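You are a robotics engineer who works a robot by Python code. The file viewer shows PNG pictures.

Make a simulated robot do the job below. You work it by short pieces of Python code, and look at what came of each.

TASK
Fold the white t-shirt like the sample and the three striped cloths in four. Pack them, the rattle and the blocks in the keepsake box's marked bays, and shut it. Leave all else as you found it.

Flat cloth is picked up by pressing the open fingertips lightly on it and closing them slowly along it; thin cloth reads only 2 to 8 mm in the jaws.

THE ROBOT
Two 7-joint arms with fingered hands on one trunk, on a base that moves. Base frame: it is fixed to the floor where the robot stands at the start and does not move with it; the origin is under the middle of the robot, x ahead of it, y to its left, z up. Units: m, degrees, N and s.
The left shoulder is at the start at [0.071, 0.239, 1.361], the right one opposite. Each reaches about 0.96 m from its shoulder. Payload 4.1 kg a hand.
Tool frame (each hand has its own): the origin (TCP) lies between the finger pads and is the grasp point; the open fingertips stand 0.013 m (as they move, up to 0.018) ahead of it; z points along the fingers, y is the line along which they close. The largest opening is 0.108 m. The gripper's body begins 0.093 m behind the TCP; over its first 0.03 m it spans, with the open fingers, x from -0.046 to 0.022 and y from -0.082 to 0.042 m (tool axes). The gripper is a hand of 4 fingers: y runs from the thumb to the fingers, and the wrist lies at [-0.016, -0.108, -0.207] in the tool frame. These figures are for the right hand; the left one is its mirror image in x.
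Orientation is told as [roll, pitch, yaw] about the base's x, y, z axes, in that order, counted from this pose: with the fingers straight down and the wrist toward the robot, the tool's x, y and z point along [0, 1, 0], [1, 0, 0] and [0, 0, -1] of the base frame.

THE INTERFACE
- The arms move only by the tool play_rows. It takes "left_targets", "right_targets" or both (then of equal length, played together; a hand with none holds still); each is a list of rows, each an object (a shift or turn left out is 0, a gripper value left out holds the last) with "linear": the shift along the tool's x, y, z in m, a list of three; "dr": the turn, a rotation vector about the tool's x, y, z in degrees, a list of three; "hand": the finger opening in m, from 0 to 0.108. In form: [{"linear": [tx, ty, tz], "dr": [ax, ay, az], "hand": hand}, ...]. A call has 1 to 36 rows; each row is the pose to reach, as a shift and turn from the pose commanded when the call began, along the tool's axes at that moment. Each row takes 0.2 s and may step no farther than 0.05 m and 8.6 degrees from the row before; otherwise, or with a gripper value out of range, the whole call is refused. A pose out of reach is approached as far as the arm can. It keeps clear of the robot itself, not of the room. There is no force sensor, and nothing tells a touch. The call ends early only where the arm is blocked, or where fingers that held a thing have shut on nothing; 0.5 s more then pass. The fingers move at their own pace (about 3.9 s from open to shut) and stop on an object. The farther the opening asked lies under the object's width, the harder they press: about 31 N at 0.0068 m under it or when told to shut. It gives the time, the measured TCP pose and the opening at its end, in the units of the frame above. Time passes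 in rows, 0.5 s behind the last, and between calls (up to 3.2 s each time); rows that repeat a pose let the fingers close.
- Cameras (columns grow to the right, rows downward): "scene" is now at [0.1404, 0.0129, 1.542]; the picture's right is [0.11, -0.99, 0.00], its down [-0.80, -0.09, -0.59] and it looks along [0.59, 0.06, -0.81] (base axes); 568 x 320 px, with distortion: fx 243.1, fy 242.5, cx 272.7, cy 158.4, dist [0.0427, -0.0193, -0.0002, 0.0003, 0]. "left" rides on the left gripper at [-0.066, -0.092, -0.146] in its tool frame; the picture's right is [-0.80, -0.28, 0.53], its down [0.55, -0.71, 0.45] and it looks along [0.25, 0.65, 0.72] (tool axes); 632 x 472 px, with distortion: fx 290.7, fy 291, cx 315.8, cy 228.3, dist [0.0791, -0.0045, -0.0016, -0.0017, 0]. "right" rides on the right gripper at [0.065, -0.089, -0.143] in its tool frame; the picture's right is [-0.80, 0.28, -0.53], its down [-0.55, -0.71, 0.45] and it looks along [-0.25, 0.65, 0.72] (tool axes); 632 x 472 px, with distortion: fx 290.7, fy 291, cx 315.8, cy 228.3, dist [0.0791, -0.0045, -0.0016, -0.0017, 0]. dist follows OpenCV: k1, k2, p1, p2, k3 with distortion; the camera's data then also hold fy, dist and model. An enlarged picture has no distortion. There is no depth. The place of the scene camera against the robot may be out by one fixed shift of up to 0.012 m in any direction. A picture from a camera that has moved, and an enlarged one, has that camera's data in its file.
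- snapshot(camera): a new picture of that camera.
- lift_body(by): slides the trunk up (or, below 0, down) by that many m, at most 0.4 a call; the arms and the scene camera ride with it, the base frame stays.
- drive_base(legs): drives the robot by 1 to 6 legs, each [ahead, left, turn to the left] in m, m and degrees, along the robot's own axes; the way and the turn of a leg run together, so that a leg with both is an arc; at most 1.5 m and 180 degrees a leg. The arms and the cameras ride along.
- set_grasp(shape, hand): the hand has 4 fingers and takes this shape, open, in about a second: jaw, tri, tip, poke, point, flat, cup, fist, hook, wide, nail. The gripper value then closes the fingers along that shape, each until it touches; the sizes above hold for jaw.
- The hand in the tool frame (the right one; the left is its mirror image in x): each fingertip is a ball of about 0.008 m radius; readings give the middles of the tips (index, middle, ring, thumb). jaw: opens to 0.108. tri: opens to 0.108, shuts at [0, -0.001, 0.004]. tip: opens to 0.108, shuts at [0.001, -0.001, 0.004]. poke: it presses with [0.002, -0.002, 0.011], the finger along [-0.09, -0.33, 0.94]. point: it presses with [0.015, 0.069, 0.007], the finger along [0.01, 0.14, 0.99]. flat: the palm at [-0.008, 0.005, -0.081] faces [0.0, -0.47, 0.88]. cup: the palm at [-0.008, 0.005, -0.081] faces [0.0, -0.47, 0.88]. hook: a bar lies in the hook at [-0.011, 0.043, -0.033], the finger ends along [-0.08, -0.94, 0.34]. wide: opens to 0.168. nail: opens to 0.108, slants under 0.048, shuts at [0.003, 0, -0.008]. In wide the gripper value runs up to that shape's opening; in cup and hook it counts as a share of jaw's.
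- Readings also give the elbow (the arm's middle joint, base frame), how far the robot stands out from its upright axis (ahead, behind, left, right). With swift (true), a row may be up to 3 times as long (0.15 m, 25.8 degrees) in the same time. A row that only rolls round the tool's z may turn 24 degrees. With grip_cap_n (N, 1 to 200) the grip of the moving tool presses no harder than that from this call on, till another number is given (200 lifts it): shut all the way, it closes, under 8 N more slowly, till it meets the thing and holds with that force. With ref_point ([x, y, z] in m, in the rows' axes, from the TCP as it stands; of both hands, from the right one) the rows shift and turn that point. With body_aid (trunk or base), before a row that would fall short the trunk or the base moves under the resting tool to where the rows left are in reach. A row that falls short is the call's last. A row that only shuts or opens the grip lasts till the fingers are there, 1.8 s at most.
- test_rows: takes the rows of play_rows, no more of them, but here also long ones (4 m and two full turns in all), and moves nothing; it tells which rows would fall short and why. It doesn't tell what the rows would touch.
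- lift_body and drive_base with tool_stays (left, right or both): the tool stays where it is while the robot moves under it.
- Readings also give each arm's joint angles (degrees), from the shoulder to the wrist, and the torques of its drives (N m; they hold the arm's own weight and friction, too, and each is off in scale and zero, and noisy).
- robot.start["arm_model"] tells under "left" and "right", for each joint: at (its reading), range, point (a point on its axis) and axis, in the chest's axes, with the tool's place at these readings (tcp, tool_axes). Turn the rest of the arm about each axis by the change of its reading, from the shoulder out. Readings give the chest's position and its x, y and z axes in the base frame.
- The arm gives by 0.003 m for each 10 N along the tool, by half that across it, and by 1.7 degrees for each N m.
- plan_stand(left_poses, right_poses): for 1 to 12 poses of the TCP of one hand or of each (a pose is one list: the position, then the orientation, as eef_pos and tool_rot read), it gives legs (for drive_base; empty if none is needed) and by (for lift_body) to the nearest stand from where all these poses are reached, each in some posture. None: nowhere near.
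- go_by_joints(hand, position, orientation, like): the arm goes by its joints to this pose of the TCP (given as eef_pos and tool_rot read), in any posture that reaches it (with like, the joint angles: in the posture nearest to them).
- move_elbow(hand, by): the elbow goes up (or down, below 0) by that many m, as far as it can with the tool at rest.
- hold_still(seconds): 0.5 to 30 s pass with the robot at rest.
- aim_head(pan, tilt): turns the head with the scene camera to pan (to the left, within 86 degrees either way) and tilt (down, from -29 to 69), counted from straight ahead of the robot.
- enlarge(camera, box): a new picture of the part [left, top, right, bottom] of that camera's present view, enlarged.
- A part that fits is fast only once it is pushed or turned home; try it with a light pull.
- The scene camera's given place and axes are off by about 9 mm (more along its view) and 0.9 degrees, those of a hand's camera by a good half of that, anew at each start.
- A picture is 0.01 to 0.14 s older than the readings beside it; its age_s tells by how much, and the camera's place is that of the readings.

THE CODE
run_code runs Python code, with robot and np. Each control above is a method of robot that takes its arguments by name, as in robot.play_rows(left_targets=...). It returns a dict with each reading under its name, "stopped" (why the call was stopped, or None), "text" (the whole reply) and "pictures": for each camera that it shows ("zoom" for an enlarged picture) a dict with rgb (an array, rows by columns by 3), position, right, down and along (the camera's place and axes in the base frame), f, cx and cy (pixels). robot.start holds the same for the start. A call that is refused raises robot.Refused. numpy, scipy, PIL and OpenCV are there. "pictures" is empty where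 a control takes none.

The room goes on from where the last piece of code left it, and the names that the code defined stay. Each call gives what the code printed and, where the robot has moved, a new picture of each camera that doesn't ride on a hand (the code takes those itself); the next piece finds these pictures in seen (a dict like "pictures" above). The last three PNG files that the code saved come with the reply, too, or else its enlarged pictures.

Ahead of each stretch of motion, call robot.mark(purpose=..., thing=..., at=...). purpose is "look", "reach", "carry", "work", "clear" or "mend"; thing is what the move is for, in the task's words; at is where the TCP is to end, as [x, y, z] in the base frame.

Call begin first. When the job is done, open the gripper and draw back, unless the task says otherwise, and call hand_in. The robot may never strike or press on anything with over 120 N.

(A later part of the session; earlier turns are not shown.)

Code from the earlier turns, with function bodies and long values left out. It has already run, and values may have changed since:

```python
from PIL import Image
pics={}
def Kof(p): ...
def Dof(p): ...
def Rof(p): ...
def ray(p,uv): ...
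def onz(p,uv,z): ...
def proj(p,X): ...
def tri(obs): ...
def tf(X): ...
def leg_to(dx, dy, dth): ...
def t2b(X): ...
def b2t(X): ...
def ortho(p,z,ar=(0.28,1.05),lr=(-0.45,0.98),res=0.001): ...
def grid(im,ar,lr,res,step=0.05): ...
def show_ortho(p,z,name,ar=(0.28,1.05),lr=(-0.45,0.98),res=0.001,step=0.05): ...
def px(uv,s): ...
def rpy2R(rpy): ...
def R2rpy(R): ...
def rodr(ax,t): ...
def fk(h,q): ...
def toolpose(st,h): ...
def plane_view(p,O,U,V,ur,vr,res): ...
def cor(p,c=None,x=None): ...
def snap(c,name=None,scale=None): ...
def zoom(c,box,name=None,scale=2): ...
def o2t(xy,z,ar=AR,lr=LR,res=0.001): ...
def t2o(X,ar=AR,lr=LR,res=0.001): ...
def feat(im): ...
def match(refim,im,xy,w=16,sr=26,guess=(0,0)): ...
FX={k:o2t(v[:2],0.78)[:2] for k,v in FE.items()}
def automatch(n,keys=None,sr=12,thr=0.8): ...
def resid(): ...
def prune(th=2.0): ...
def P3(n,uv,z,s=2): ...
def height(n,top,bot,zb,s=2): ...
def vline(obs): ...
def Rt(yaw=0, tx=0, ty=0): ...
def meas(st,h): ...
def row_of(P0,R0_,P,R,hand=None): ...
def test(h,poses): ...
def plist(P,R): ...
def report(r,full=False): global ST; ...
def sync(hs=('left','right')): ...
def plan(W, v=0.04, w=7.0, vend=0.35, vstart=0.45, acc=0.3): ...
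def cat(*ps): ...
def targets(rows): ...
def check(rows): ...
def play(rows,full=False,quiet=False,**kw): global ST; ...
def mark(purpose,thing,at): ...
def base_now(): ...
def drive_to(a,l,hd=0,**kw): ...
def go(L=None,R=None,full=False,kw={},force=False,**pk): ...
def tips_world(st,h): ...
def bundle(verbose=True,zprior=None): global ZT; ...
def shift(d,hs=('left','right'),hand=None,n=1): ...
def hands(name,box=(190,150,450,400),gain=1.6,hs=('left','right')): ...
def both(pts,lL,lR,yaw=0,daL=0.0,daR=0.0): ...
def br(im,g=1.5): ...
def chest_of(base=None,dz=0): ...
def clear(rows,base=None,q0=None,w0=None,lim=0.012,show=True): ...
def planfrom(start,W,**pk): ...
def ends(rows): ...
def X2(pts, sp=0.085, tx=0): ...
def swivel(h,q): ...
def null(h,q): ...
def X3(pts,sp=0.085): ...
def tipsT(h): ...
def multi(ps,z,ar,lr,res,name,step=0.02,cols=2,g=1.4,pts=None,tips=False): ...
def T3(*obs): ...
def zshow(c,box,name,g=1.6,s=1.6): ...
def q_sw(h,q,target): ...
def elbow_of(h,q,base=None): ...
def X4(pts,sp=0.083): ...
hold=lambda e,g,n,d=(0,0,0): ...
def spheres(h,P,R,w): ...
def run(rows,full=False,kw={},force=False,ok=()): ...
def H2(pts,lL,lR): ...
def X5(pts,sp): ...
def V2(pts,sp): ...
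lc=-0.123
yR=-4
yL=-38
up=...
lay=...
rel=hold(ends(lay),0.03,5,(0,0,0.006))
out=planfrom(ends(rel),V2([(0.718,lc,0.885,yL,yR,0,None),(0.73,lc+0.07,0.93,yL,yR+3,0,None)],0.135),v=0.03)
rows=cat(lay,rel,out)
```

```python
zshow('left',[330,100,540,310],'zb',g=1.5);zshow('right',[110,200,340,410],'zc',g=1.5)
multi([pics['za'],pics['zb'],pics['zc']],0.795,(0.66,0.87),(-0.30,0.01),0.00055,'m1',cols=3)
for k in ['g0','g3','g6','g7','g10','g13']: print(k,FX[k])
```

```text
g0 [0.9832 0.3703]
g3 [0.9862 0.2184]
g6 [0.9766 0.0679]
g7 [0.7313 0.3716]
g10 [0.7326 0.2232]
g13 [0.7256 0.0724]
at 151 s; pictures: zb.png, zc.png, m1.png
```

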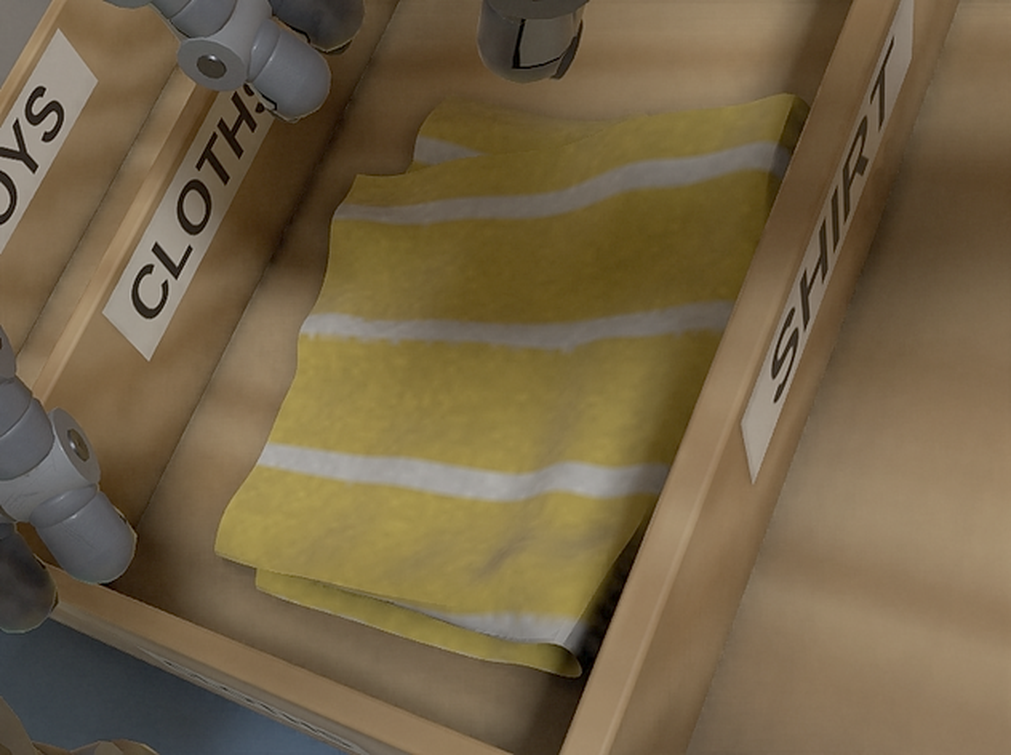

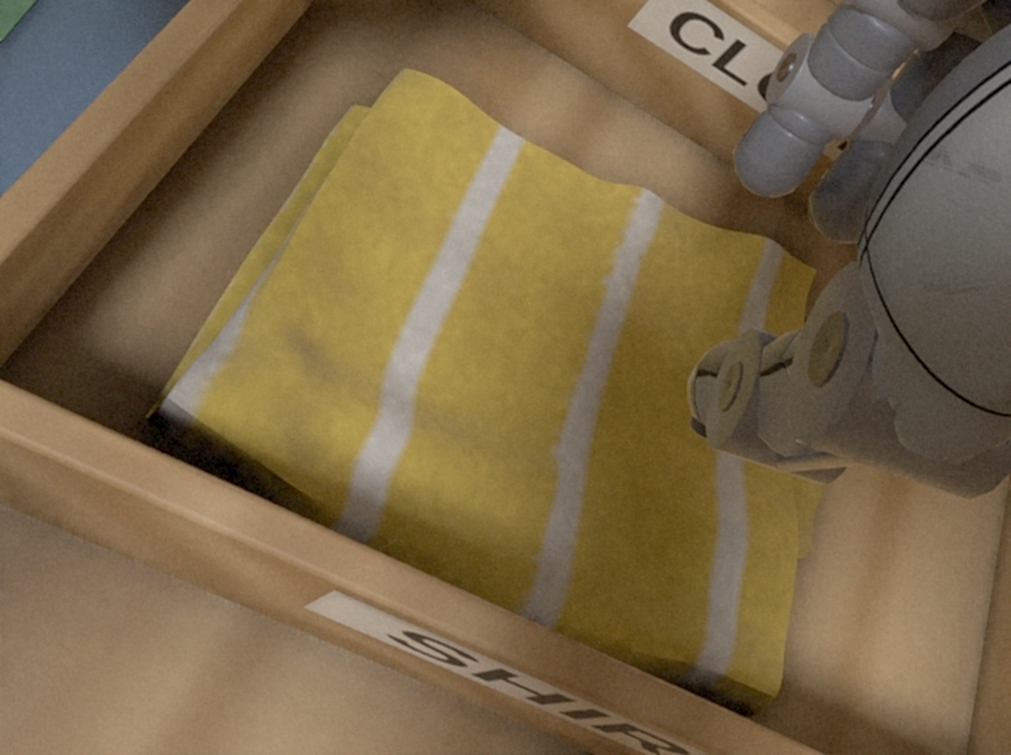

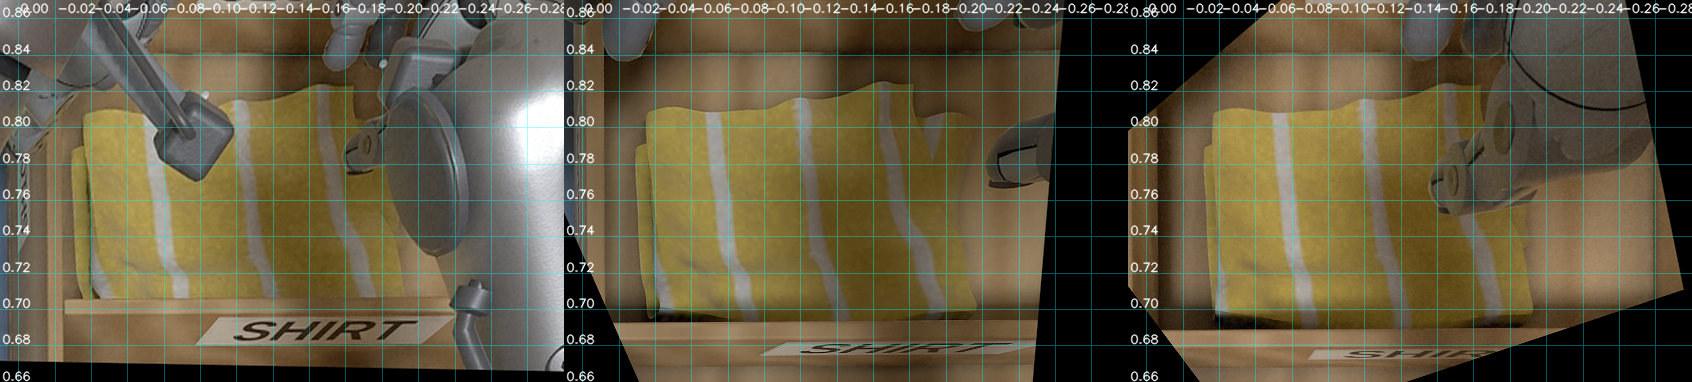

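```python
sync()
mark('work','yellow striped cloth',(0.778,-0.195,0.804))
ap=plan({'left':[((0.772,-0.055,0.875),Rt(-44),0.03),((0.775,-0.062,0.801),Rt(-44),None)],'right':[((0.776,-0.167,0.875),Rt(3),0.03),((0.779,-0.168,0.8035),Rt(3),None)]},v=0.03,vend=0.2)
sw=planfrom(ends(ap),{'left':[(None,None,None)],'right':[((0.777,-0.197,0.8035),Rt(0),None)]},v=0.01)
up=planfrom(ends(sw),{'left':[((0.775,-0.06,0.88),None,0.034),((0.775,0.03,0.92),None,None)],'right':[((0.777,-0.197,0.88),None,0.034),((0.77,-0.11,0.925),Rt(5),None)]},v=0.035)
rows=cat(ap,sw); clear(cat(rows,up)); run(rows,full=True); run(up)
zshow('left',[330,100,560,330],'zb',g=1.5);zshow('right',[110,200,340,410],'zc',g=1.5);zoom('scene',[335,85,435,155],'za',None)
multi([pics['za'],pics['zb'],pics['zc']],0.795,(0.66,0.87),(-0.30,0.01),0.00055,'m1',cols=3)
```

```text
left ik worst [ 0.     0.004 21.   ] q end [ 71.  14. -98.  89.  30. -47.  73.] elbow end [0.65 0.44 1.24] l range [0.3  0.44]
right ik worst [ 0.    0.01 21.  ] q end [  6.  31. -15. 116.  19. -76.  23.] elbow end [ 0.35 -0.21  1.03] l range [-0.23 -0.2 ]
close: {('left', 'boxL'): (0.009, 14, 14)}
close {('left', 'boxL'): (0.009, 7, 14)}
L [ 0.7753 -0.0624  0.8021] err mm [ 0.3 -0.4  1.1] deg [-0.1 -0.   0.1] w 0.0301 elbow [0.58 0.3  1.16]
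   q [62.9, -10.3, -104.7, 48.9, 32.8, -32.4, 68.1] tau [17.66, -1.42, 4.57, 0.34, -0.59, -0.04, 0.02] 
   tips [[-0.0096, 0.0222, 0.0047], [0.0103, 0.0237, 0.0036], [0.027, 0.0229, -0.0002], [0.0009, -0.0252, 0.0027]]
R [ 0.7766 -0.1977  0.8039] err mm [-0.4 -0.7  0.4] deg [ 0.2  0.1 -0.4] w 0.0283 elbow [ 0.33 -0.21  1.03]
   q [2.8, 30.2, -11.3, 94.1, 20.9, -54.6, 15.5] tau [12.12, 10.63, 5.01, 7.35, -1.18, 0.86, -0.04] 
   tips [[0.0094, 0.0232, 0.0055], [-0.0088, 0.0227, 0.0037], [-0.0275, 0.0229, 0.001], [-0.0015, -0.0225, 0.0025]]
base [0.209 0.217] 0.5 chest z 1.3599 out [0.64, 0.29, 0.32, 0.5] t 154.3
close {('left', 'boxL'): (0.009, 0, 14)}
L [0.7747 0.03   0.92  ] err mm [-0.3  0.   0. ] deg [0. 0. 0.] w 0.0347 elbow [0.65 0.44 1.24]
R [ 0.77   -0.11    0.9252] err mm [ 0.  -0.   0.2] deg [-0.1 -0.2 -0.1] w 0.0314 elbow [ 0.34 -0.21  1.03]
base [0.209 0.217] 0.5 chest z 1.3598 out [0.64, 0.29, 0.31, 0.51] t 156.4
at 156 s; pictures: scene, zb.png, zc.png, m1.png
```

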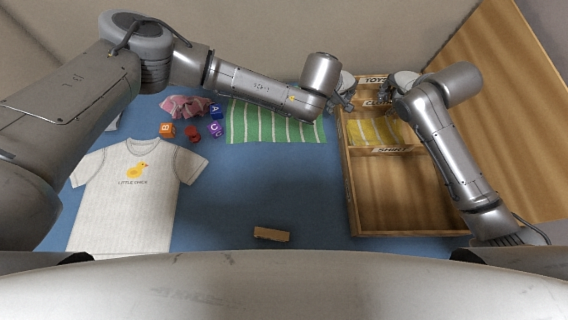

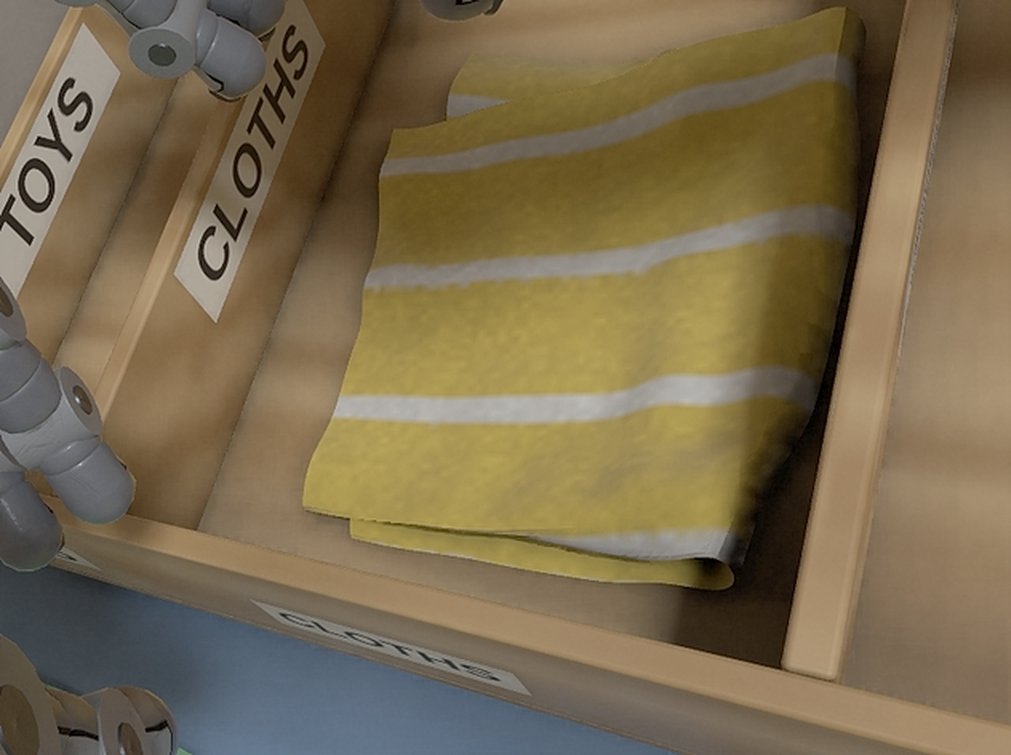

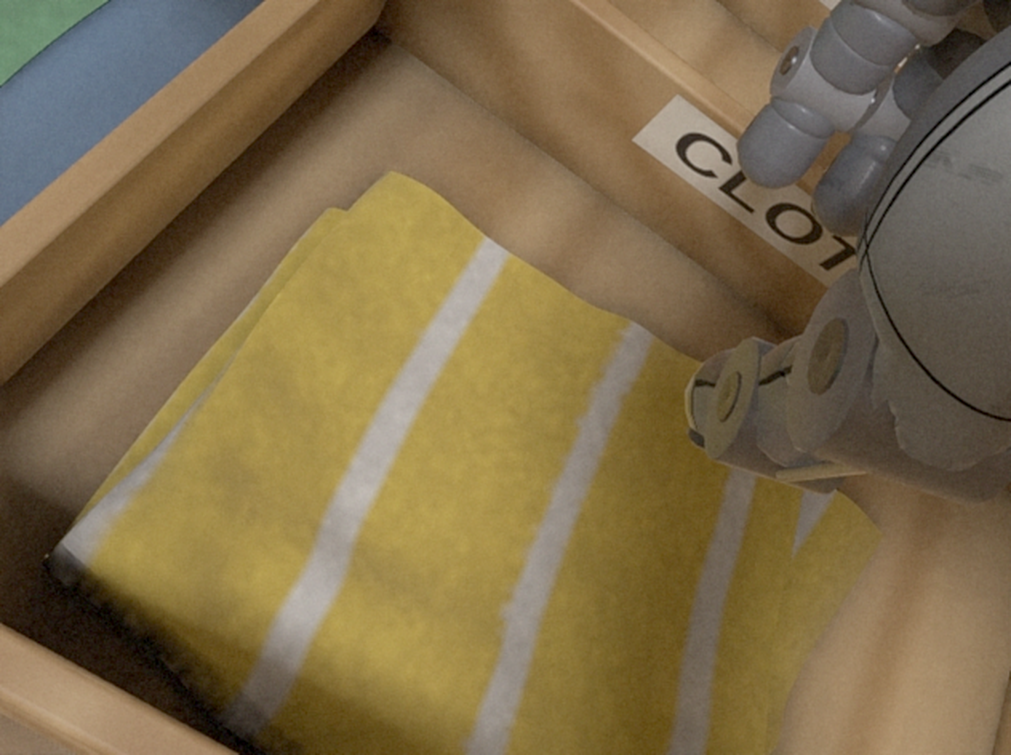

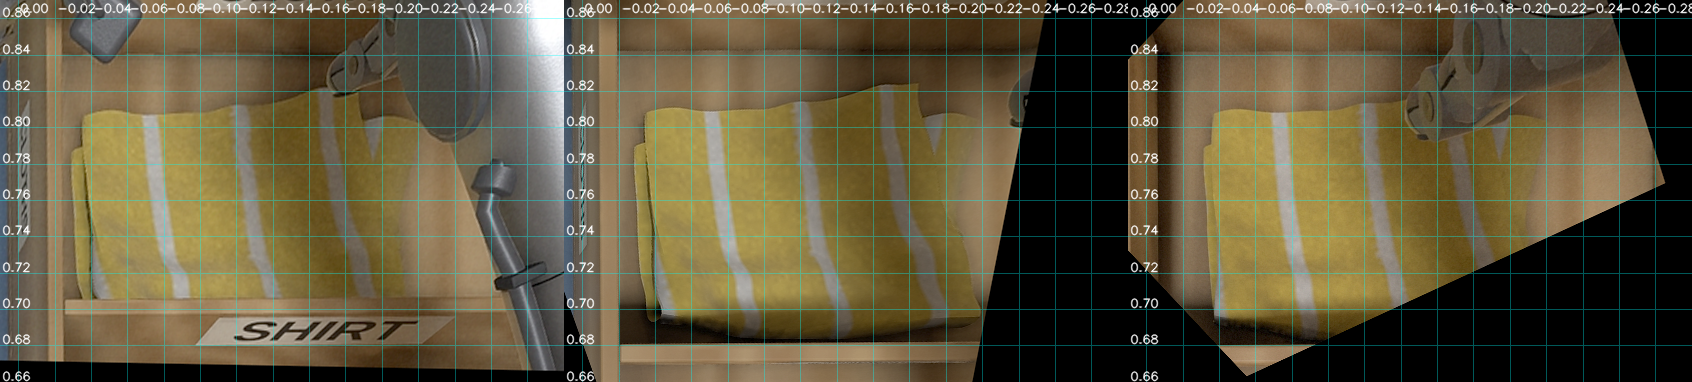

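```python
mark('reach','green striped cloth',(0.757,0.223,0.791))
ap=plan({'left':[((0.762,0.19,0.865),Rt(-80),0.034),((0.757,0.223,0.82),Rt(-90),None),((0.757,0.223,0.791),Rt(-90),None)],
         'right':[((0.74,-0.02,0.92),Rt(15),0.034),((0.735,0.0,0.915),Rt(18),None),((0.732,0.01,0.912),Rt(20),None)]},vend=0.15)
run(ap,full=True)
mark('work','green striped cloth',(0.485,0.21,0.791))
dr=plan({'left':[((0.62,0.216,0.791),None,None),((0.487,0.21,0.791),None,None)],'right':[((0.73,0.08,0.89),Rt(35),None),((0.695,0.205,0.83),Rt(88),None)]},v=0.022,vstart=0.25,vend=0.25)
clear(dr); run(dr,full=True)
ar=(0.44,0.76);lr=(0.0,0.42)
multi([zoom('scene',[205,125,345,235]),snap('right')],0.781,ar,lr,0.00052,'m1',cols=2,tips=True)
```

```text
close {}
L [0.7578 0.223  0.7932] err mm [ 0.8 -0.   2.2] deg [-0.1 -0.   0.3] w 0.0349 elbow [0.66 0.51 1.27]
   q [74.6, 24.8, -130.1, 80.2, 38.2, 9.3, 34.8] tau [21.37, 6.18, 3.63, -0.82, -0.38, -0.08, -0.03] 
   tips [[-0.0087, 0.0238, 0.0033], [0.0102, 0.0254, 0.0035], [0.0281, 0.025, 0.0001], [0.0018, -0.0256, 0.0034]]
R [0.7311 0.0099 0.9126] err mm [-0.9 -0.1  0.6] deg [ 0.1 -0.2 -0.1] w 0.0314 elbow [ 0.34 -0.18  1.02]
   q [5.2, 26.8, -26.4, 121.4, 15.8, -76.0, 18.8] tau [11.66, 4.52, 4.35, 7.46, -1.12, 0.83, 0.0] 
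   tips [[0.0088, 0.0246, 0.0049], [-0.0087, 0.0251, 0.0039], [-0.0282, 0.026, 0.0015], [-0.0022, -0.0252, 0.0034]]
base [0.209 0.217] 0.5 chest z 1.36 out [0.62, 0.29, 0.37, 0.48] t 159.0
left ik worst [0.    0.006 0.   ] q end [  43.   36. -110.  116.    6.  -34.   35.] elbow end [0.54 0.63 1.13] l range [0.52 0.63]
right ik worst [0.    0.015 4.   ] q end [ 26.  26. -53. 102.  54. -63. -31.] elbow end [ 0.47 -0.15  1.05] l range [-0.18 -0.15]
close: {}
close {}
L [0.4881 0.2115 0.7937] err mm [1.1 1.5 2.7] deg [-0.3 -0.   0.3] w 0.0335 elbow [0.54 0.63 1.13]
   q [44.4, 36.4, -111.2, 116.1, 5.6, -33.3, 36.2] tau [9.95, 4.93, 1.57, 4.85, -0.36, 0.0, 0.0] 
   tips [[-0.0087, 0.0251, 0.0049], [0.0102, 0.0254, 0.0035], [0.0281, 0.025, 0.0001], [0.0026, -0.0258, 0.0028]]
R [0.6933 0.2043 0.8305] err mm [-1.7 -0.7  0.5] deg [ 0.1 -0.1 -0.3] w 0.0314 elbow [ 0.47 -0.15  1.05]
   q [26.0, 26.5, -52.6, 103.0, 54.5, -62.8, -31.1] tau [15.91, 2.39, 5.95, 6.74, -0.56, 0.73, 0.01] 
   tips [[0.0088, 0.0246, 0.0049], [-0.0087, 0.0251, 0.0039], [-0.0282, 0.026, 0.0015], [-0.0022, -0.0252, 0.0034]]
base [0.209 0.217] 0.5 chest z 1.3603 out [0.55, 0.29, 0.49, 0.45] t 163.7
at 164 s; pictures: scene, m1.png
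```

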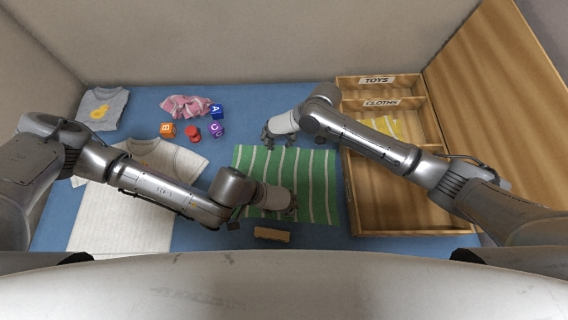

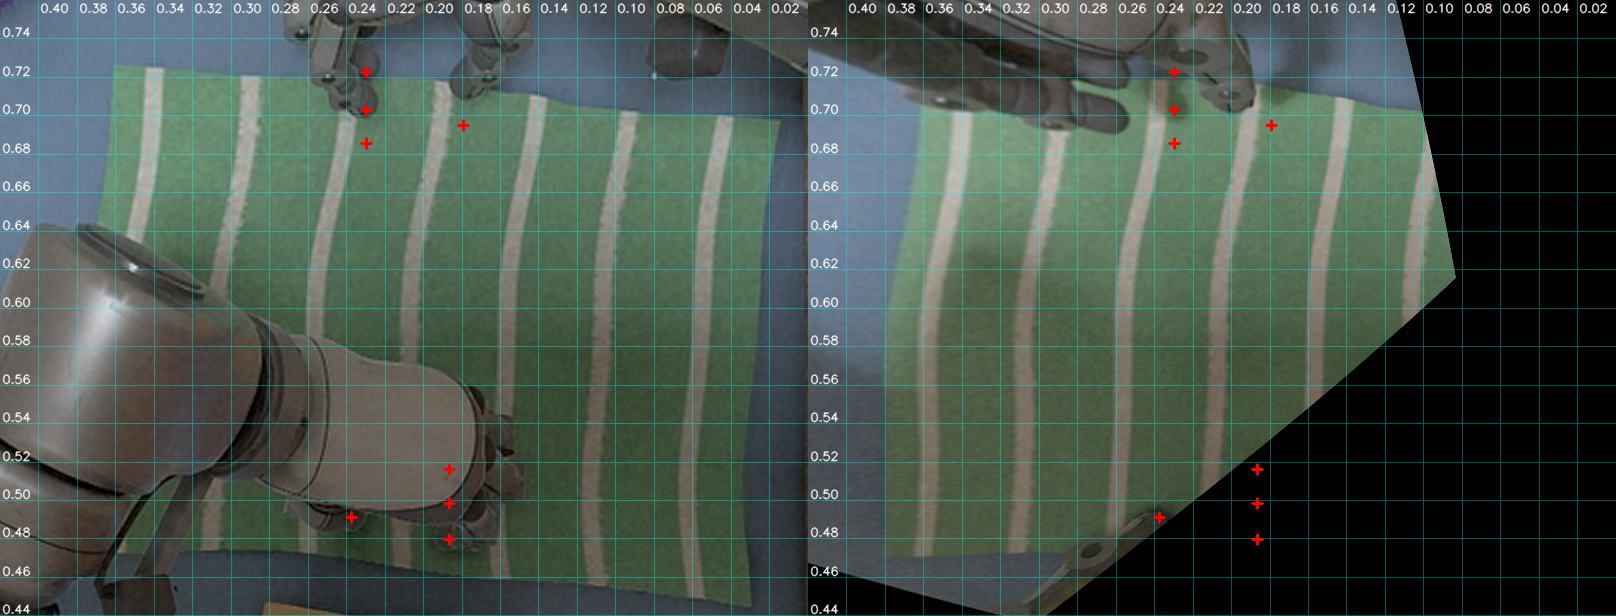

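```python
mark('work','green striped cloth',(0.682,0.355,0.803))
dn=plan({'right':[((0.694,0.193,0.805),Rt(87),0.034),((0.694,0.1925,0.7908),Rt(87),None)]},v=0.015,vend=0.2)
run(dn); play(shift((0,0,0),hand=0,n=1),full=True)
up=plan({'left':[((0.49,0.20,0.85),Rt(-90,0,4),None),((0.495,0.165,0.968),Rt(-90,0,16),None)],'right':[((0.695,0.187,0.85),Rt(88,0,-4),None),((0.699,0.165,0.968),Rt(90,0,-18),None)]},v=0.022,vend=0.2)
dn=planfrom(ends(up),X5([(0.594,0.187,0.945,18,None),(0.587,0.27,0.875,18,None),(0.583,0.355,0.802,17,None)],0.204),v=0.02,vstart=0.3)
rows=cat(up,dn); clear(rows); run(rows)
ar=(0.44,0.74);lr=(0.10,0.42)
multi([zoom('scene',[200,130,330,235]),snap('left'),snap('right')],0.782,ar,lr,0.00055,'m1',cols=3,tips=True)
```

```text
close {}
L [0.4872 0.2117 0.7933] err mm [0.2 1.7 2.3] deg [-0.2 -0.   0.3] w 0.0344 elbow [0.54 0.63 1.13]
R [0.6926 0.1925 0.7933] err mm [-1.4 -0.   2.5] deg [-0.  -0.  -0.1] w 0.0318 elbow [ 0.46 -0.15  1.05]
base [0.209 0.217] 0.5 chest z 1.3604 out [0.55, 0.29, 0.49, 0.45] t 165.3
L [0.4882 0.2113 0.7939] err mm [1.2 1.3 2.9] deg [-0.   0.2  0.4] w 0.0 elbow [0.54 0.63 1.14]
   q [44.6, 36.1, -111.4, 116.2, 5.8, -33.8, 36.1] tau [10.02, 4.31, 0.76, 5.23, -0.04, 0.32, 0.21] 
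   tips [[-0.0088, 0.0048, 0.0051], [0.0111, 0.0013, 0.0034], [0.0275, -0.0004, 0.0004], [-0.0014, -0.0072, 0.0036]]
R [0.6917 0.1931 0.7934] err mm [-2.3  0.6  2.6] deg [ 0.   0.2 -0.1] w 0.0 elbow [ 0.46 -0.15  1.05]
   q [24.2, 26.1, -53.3, 98.3, 54.7, -58.7, -34.5] tau [14.15, 4.5, 5.38, 4.47, -1.36, 0.37, -0.18] 
   tips [[0.0102, 0.004, 0.0054], [-0.007, 0.0054, 0.0037], [-0.0267, -0.0001, 0.0002], [0.0008, -0.0061, 0.0032]]
base [0.209 0.217] 0.5 chest z 1.3603 out [0.55, 0.29, 0.49, 0.45] t 167.8
left ik worst [ 0.     0.018 11.   ] q end [ 27.  61. -99. 112.  -5.   5.  27.] elbow end [0.41 0.77 1.18] l range [0.63 0.77]
right ik worst [ 0.     0.024 12.   ] q end [ 40.   3. -68.  78.  43. -70. -16.] elbow end [0.53 0.02 1.07] l range [-0.17  0.02]
close: {('right', 'C'): (0.002, 25, 11)}
close {('right', 'C'): (0.002, 25, 11)}
L [0.4827 0.3564 0.8013] err mm [ 1.7  1.4 -0.7] deg [-0.   0.2  0.1] w 0.0 elbow [0.41 0.77 1.18]
R [0.6828 0.3547 0.8019] err mm [-2.2 -0.3 -0.1] deg [ 0.1  0.2 -0.1] w 0.0 elbow [0.53 0.01 1.07]
base [0.209 0.217] 0.5 chest z 1.3599 out [0.54, 0.29, 0.63, 0.3] t 174.4
at 174 s; pictures: scene, m1.png
```

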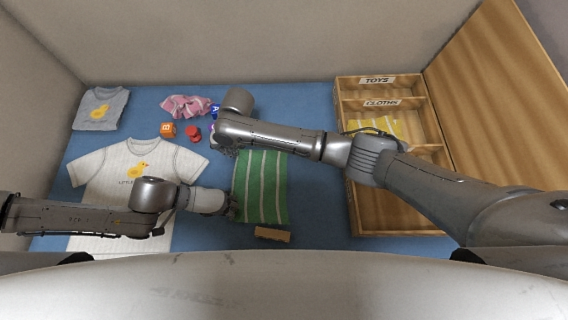

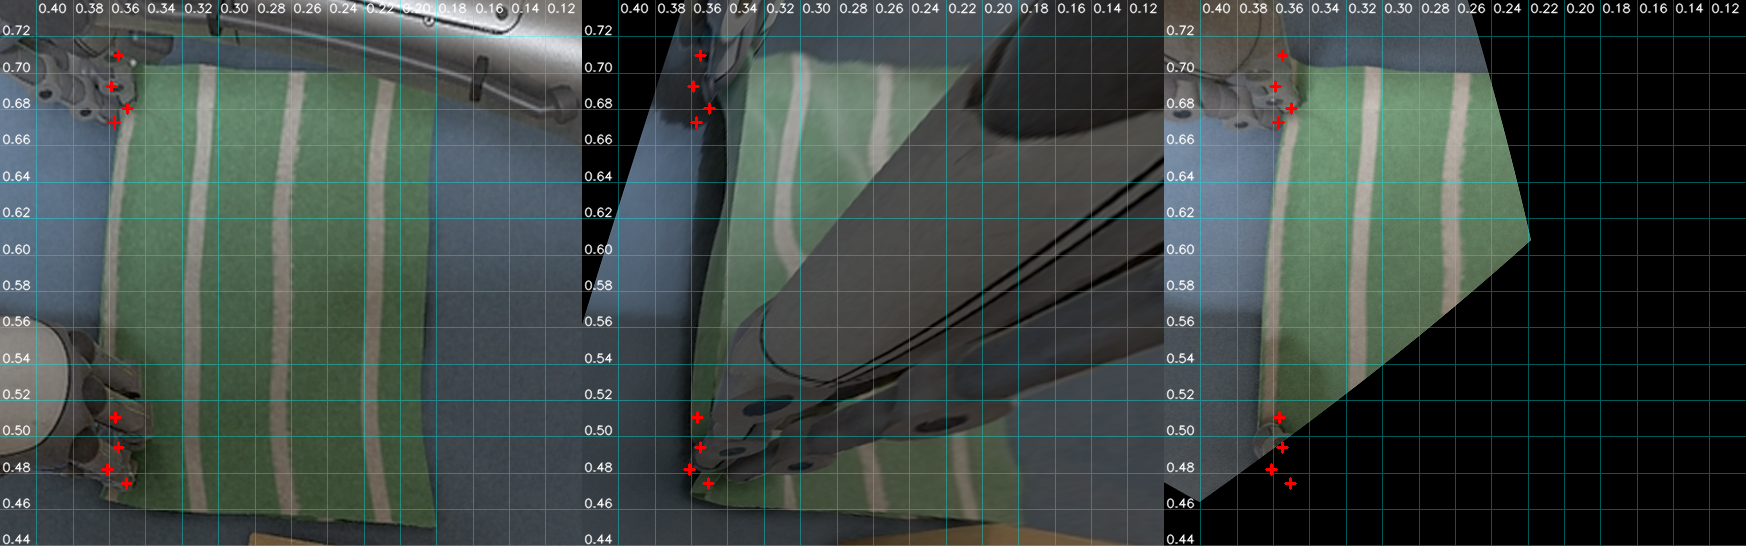

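```python
zshow('left',[280,110,420,330],'zb',g=1.8);zshow('right',[0,100,330,400],'zc',g=1.5);_=zshow('scene',[222,195,297,235],'za',s=2,g=1.9)
```

```text
at 174 s; pictures: zb.png, zc.png, za.png
```

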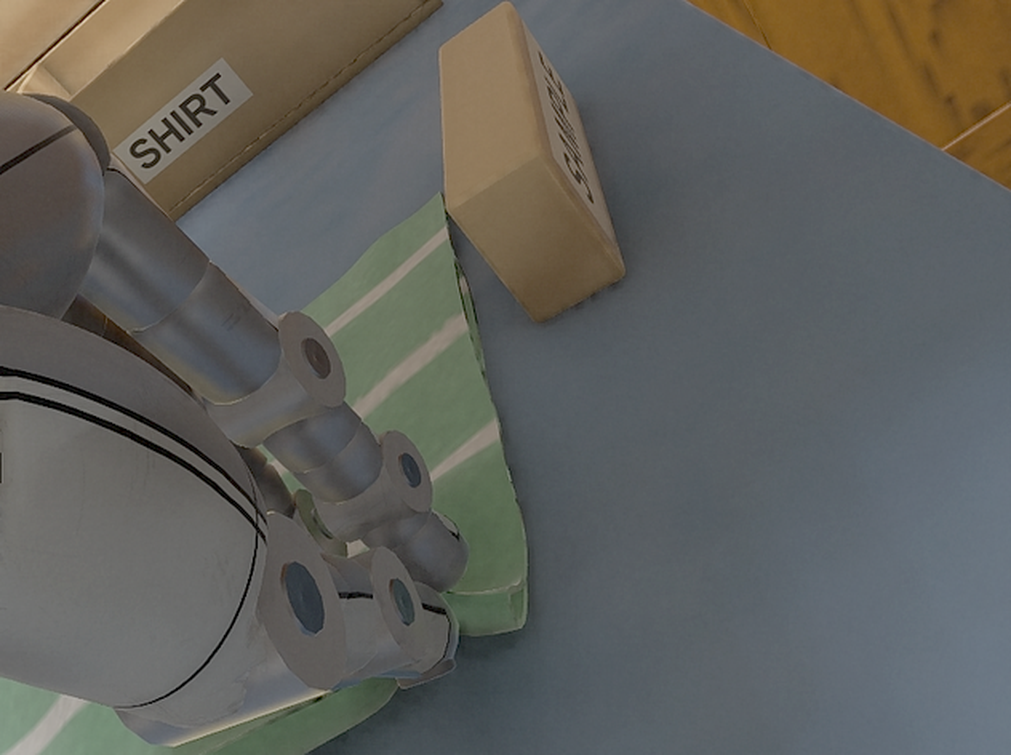

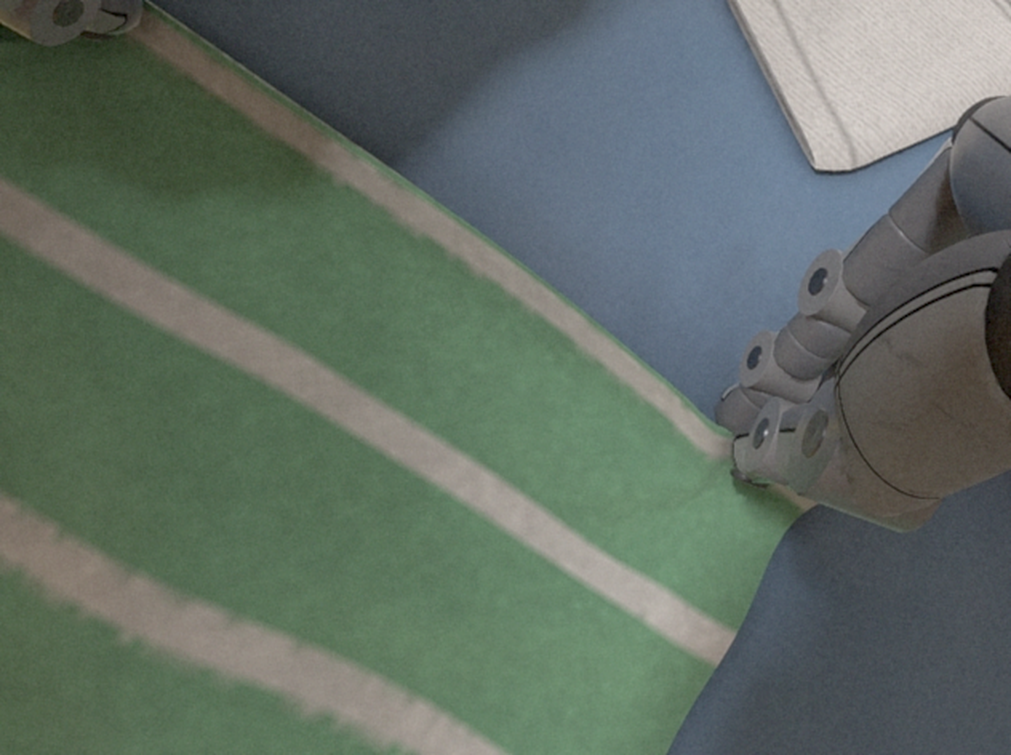

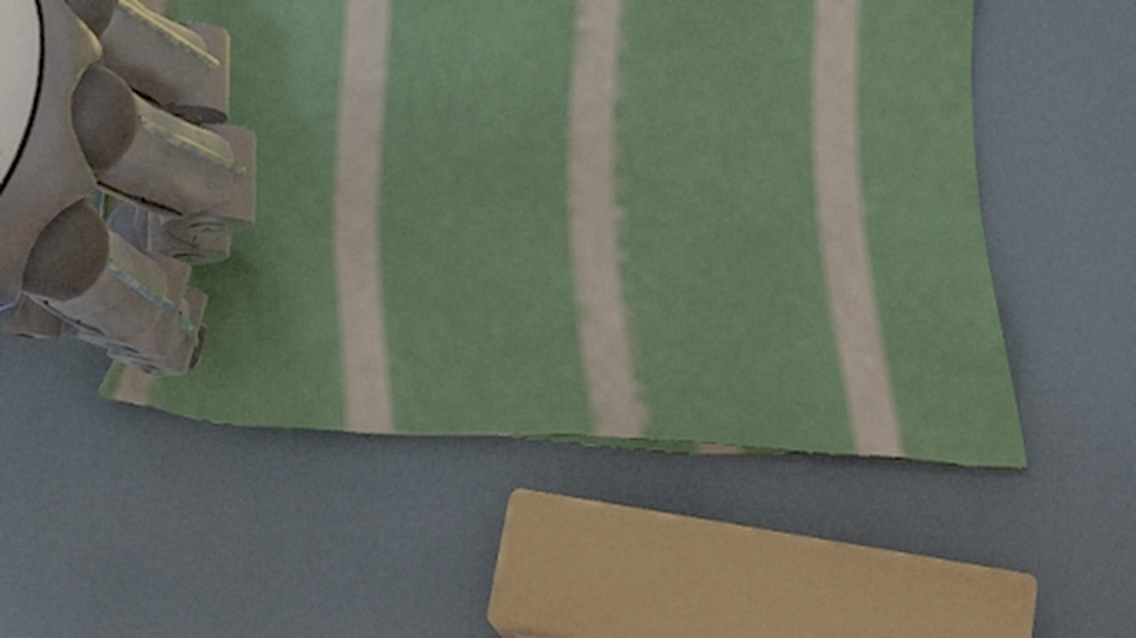

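```python
mark('work','green striped cloth',(0.678,0.382,0.807))
zc_=zoom('scene',[205,115,232,145]); Image.fromarray(grid(ortho(cor(zc_),0.818,(0.70,0.81),(0.37,0.49),0.0003),(0.70,0.81),(0.37,0.49),0.0003,0.02)).save('m2.png')
dn=plan({'left':[((0.479,0.383,0.803),Rt(-90,0,22),None)],'right':[((0.681,0.382,0.809),Rt(90,0,2),None)]},v=0.008,w=4)
clear(dn); run(dn,ok=('C',))
zshow('scene',[222,195,297,235],'za',s=2,g=1.9)
multi([zoom('scene',[200,130,330,235]),snap('left'),snap('right')],0.782,ar,lr,0.00055,'m1',cols=3,tips=True)
```

```text
left ik worst [0.    0.015 2.   ] q end [ 24.  64. -96. 109.  -2.  16.  21.] elbow end [0.39 0.78 1.19] l range [0.77 0.78]
right ik worst [0.    0.027 0.   ] q end [ 34.   7. -63.  84.  48. -55. -25.] elbow end [ 0.51 -0.02  1.05] l range [-0.02  0.01]
close: {('right', 'C'): (0.003, 3, 10)}
close {('right', 'C'): (0.003, 3, 10)}
L [0.4803 0.3844 0.8026] err mm [ 1.3  1.4 -0.4] deg [ 0.3 -0.1 -0. ] w 0.0 elbow [0.39 0.78 1.19]
R [0.679  0.3814 0.8091] err mm [-2.  -0.6  0.1] deg [ 0.1  0.1 -0.1] w 0.0 elbow [ 0.51 -0.02  1.05]
base [0.209 0.217] 0.5 chest z 1.3599 out [0.54, 0.29, 0.64, 0.31] t 176.3
at 176 s; pictures: scene, m2.png, za.png, m1.png
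```

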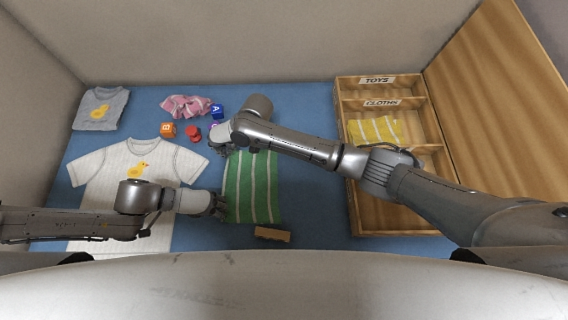

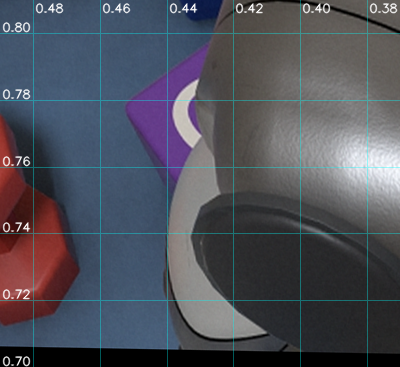

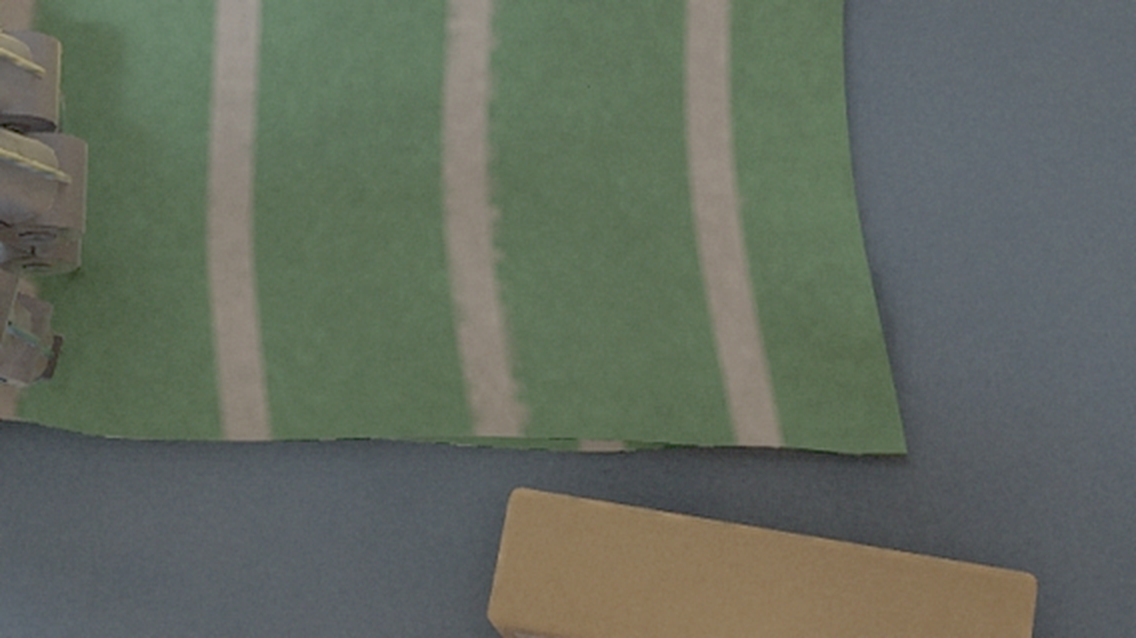

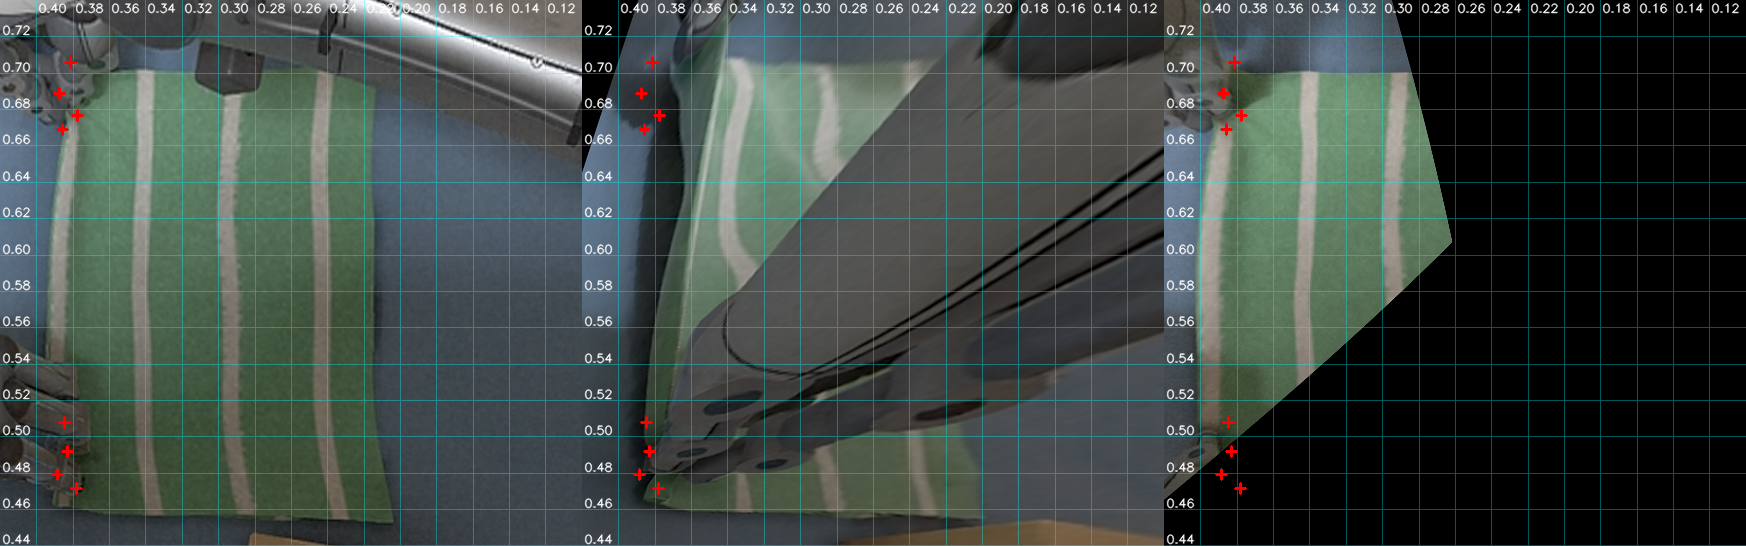

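```python
mark('mend','green striped cloth',(0.69,0.115,0.803))
up=plan(X5([(0.586,0.372,0.88,15,None),(0.596,0.372,0.962,12,None)],0.2),v=0.025,vend=0.25)
dn=planfrom(ends(up),X5([(0.594,0.345,0.94,10,None),(0.592,0.265,0.925,8,None),(0.59,0.19,0.868,5,None),(0.588,0.112,0.802,3,None)],0.2),v=0.018,vstart=0.3)
rows=cat(up,dn); clear(rows); run(rows)
ar=(0.44,0.74);lr=(0.04,0.36)
zshow('scene',[240,195,320,240],'za',s=2,g=1.9)
multi([zoom('scene',[215,130,345,235]),snap('left'),snap('right')],0.782,ar,lr,0.00055,'m1',cols=3,tips=True)
```

```text
left ik worst [ 0.     0.011 27.   ] q end [  48.   23. -111.  109.    6.  -35.   44.] elbow end [0.57 0.54 1.12] l range [0.54 0.8 ]
right ik worst [ 0.     0.013 10.   ] q end [ 23.  35. -51. 103.  61. -61. -40.] elbow end [ 0.45 -0.21  1.07] l range [-0.21  0.01]
close: {('right', 'C'): (0.01, 0, 10)}
close {('right', 'C'): (0.01, 0, 10)}
L [0.4879 0.1133 0.8021] err mm [-0.1  1.3  0.1] deg [ 0.2 -0.1  0.4] w 0.0 elbow [0.57 0.54 1.12]
R [0.6865 0.1103 0.8026] err mm [-1.5 -1.7  0.6] deg [-0.1  0.2 -0.2] w 0.0 elbow [ 0.45 -0.21  1.07]
base [0.209 0.217] 0.5 chest z 1.3606 out [0.55, 0.29, 0.4, 0.51] t 183.3
at 183 s; pictures: scene, za.png, m1.png
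```

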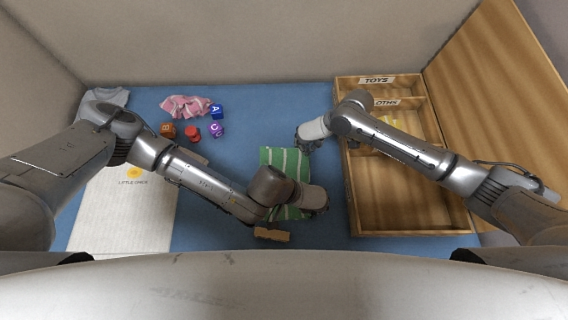

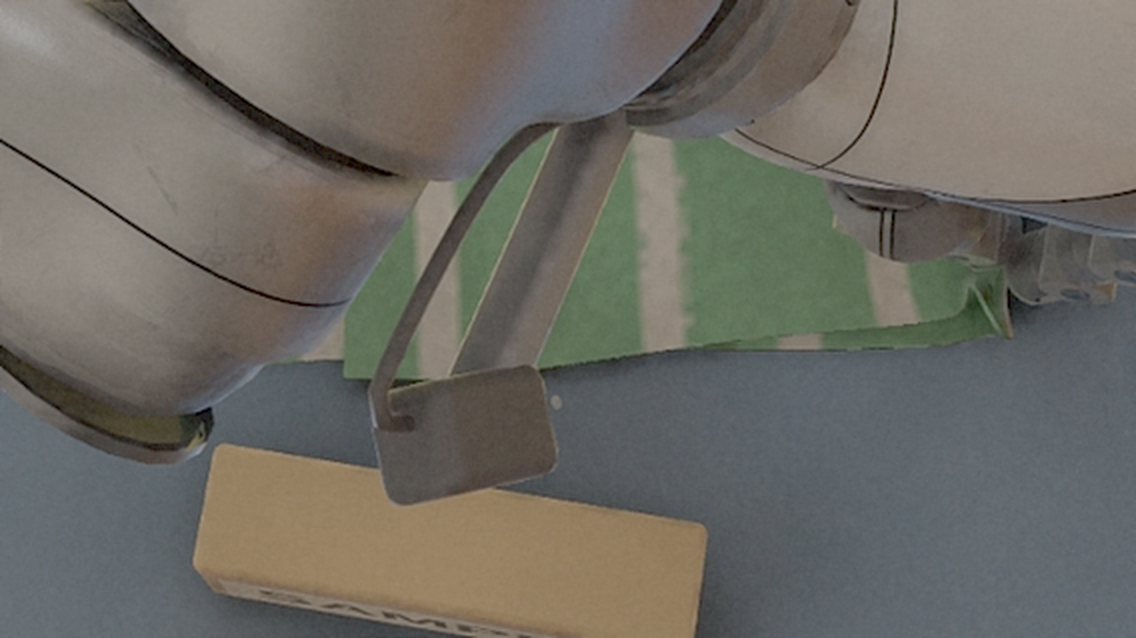

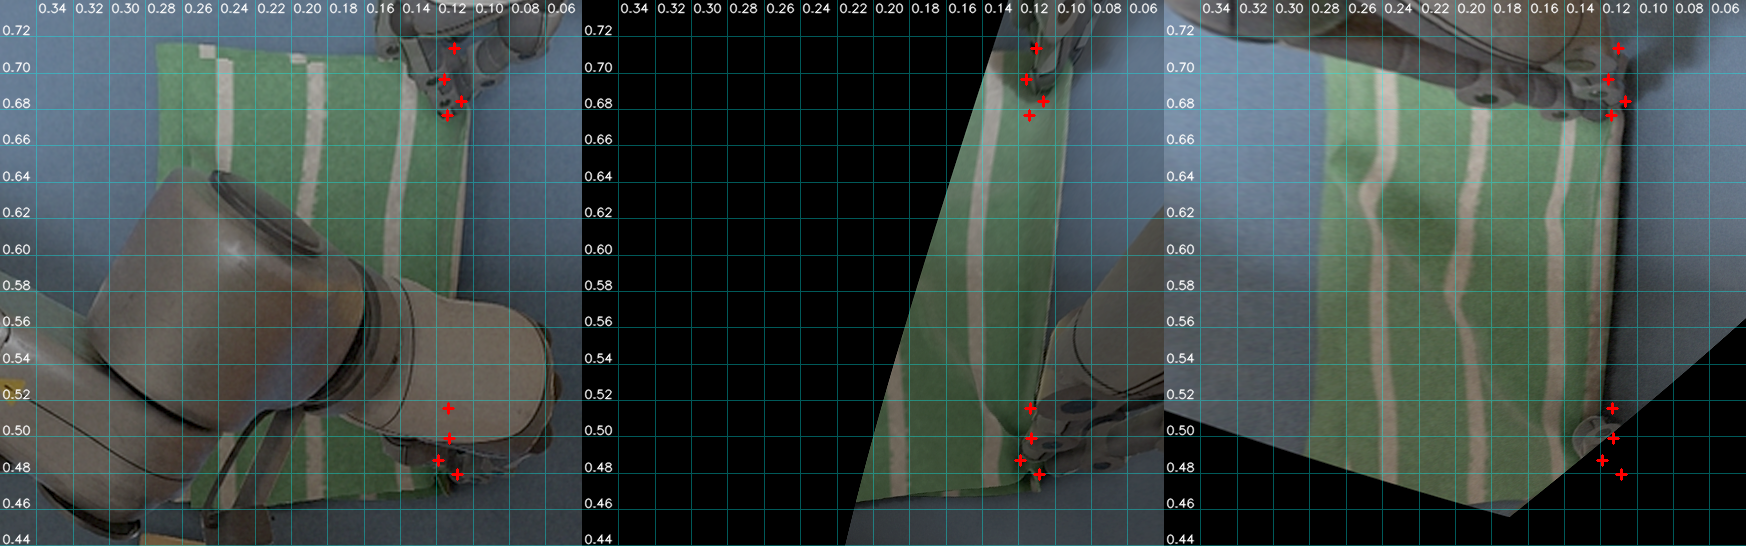

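```python
mark('reach','green striped cloth',(0.588,0.125,0.82))
rel=plan({'left':[((0.488,0.110,0.806),Rt(-90,0,2),0.036)],'right':[((0.688,0.110,0.806),Rt(90,0,-2),0.036)]},v=0.001,w=2.5,vend=1,vstart=1)
ap=planfrom(ends(rel),{'left':[((0.49,0.115,0.845),Rt(-88),None),((0.55,0.25,0.855),Rt(-50),None),((0.588,0.245,0.82),Rt(-20),None)],
   'right':[((0.686,0.11,0.845),Rt(82),None),((0.63,0.115,0.85),Rt(40),None),((0.588,0.126,0.82),Rt(19),None)]})
rows=cat(rel,ap); clear(rows); run(rows)
multi([zoom('scene',[215,130,345,235]),snap('left'),snap('right')],0.782,ar,lr,0.00055,'m1',cols=3,tips=True)
```

```text
left ik worst [ 0.     0.007 18.   ] q end [ 27.  34. -91. 117. -12. -74.  84.] elbow end [0.46 0.63 1.07] l range [0.53 0.67]
right ik worst [ 0.     0.017 18.   ] q end [-15.  12. -42. 119. -14. -65.  22.] elbow end [ 0.2  -0.08  0.99] l range [-0.23 -0.08]
close: {('right', 'lid2'): (-0.001, 6, 25), ('right', 'lid3'): (0.002, 6, 25), ('L', 'R'): (0.008, 18, (20, 20))}
close {('right', 'lid2'): (-0.001, 6, 25), ('right', 'lid3'): (0.002, 6, 25), ('L', 'R'): (0.008, 18, (20, 20))}
Traceback (most recent call last):
  File "code83", line 5, in <module>
    rows=cat(rel,ap); clear(rows); run(rows)
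                                   ~~~^^^^^^
  File "code53", line 17, in run
    if bad and not force: raise RuntimeError('NOT RUN, would touch '+str(bad))
                          ^^^^^^^^^^^^^^^^^^^^^^^^^^^^^^^^^^^^^^^^^^^^^^^^^^^^
RuntimeError: NOT RUN, would touch {('right', 'lid2'): (-0.001, 6, 25)}
at 183 s; pictures: scene
```

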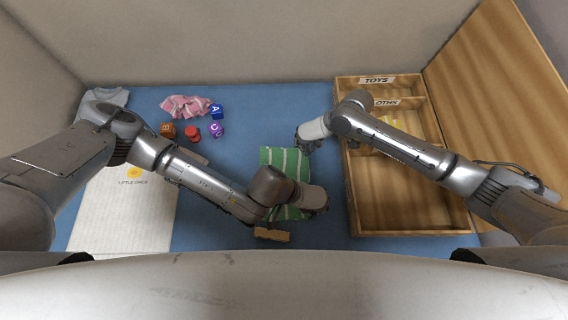

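```python
ap=planfrom(ends(rel),{'left':[((0.49,0.115,0.842),Rt(-88),None),((0.55,0.25,0.855),Rt(-50),None),((0.588,0.245,0.82),Rt(-20),None)],
   'right':[((0.686,0.116,0.836),Rt(70,0,-6),None),((0.63,0.12,0.845),Rt(32),None),((0.588,0.126,0.82),Rt(19),None)]})
rows=cat(rel,ap); run(rows)
multi([zoom('scene',[215,130,345,235]),snap('left'),snap('right')],0.782,ar,lr,0.00055,'m1',cols=3,tips=True)
```

```text
close {('L', 'R'): (0.008, 20, (20, 20))}
L [0.5886 0.2454 0.82  ] err mm [0.6 0.4 0. ] deg [0.2 0.1 0.2] w 0.0361 elbow [0.46 0.63 1.07]
R [0.5872 0.1247 0.8203] err mm [-0.8 -1.3  0.3] deg [ 0.1 -0.3 -0.4] w 0.0355 elbow [ 0.2  -0.1   0.99]
base [0.209 0.217] 0.5 chest z 1.3608 out [0.46, 0.29, 0.48, 0.38] t 188.6
at 189 s; pictures: scene, m1.png
```

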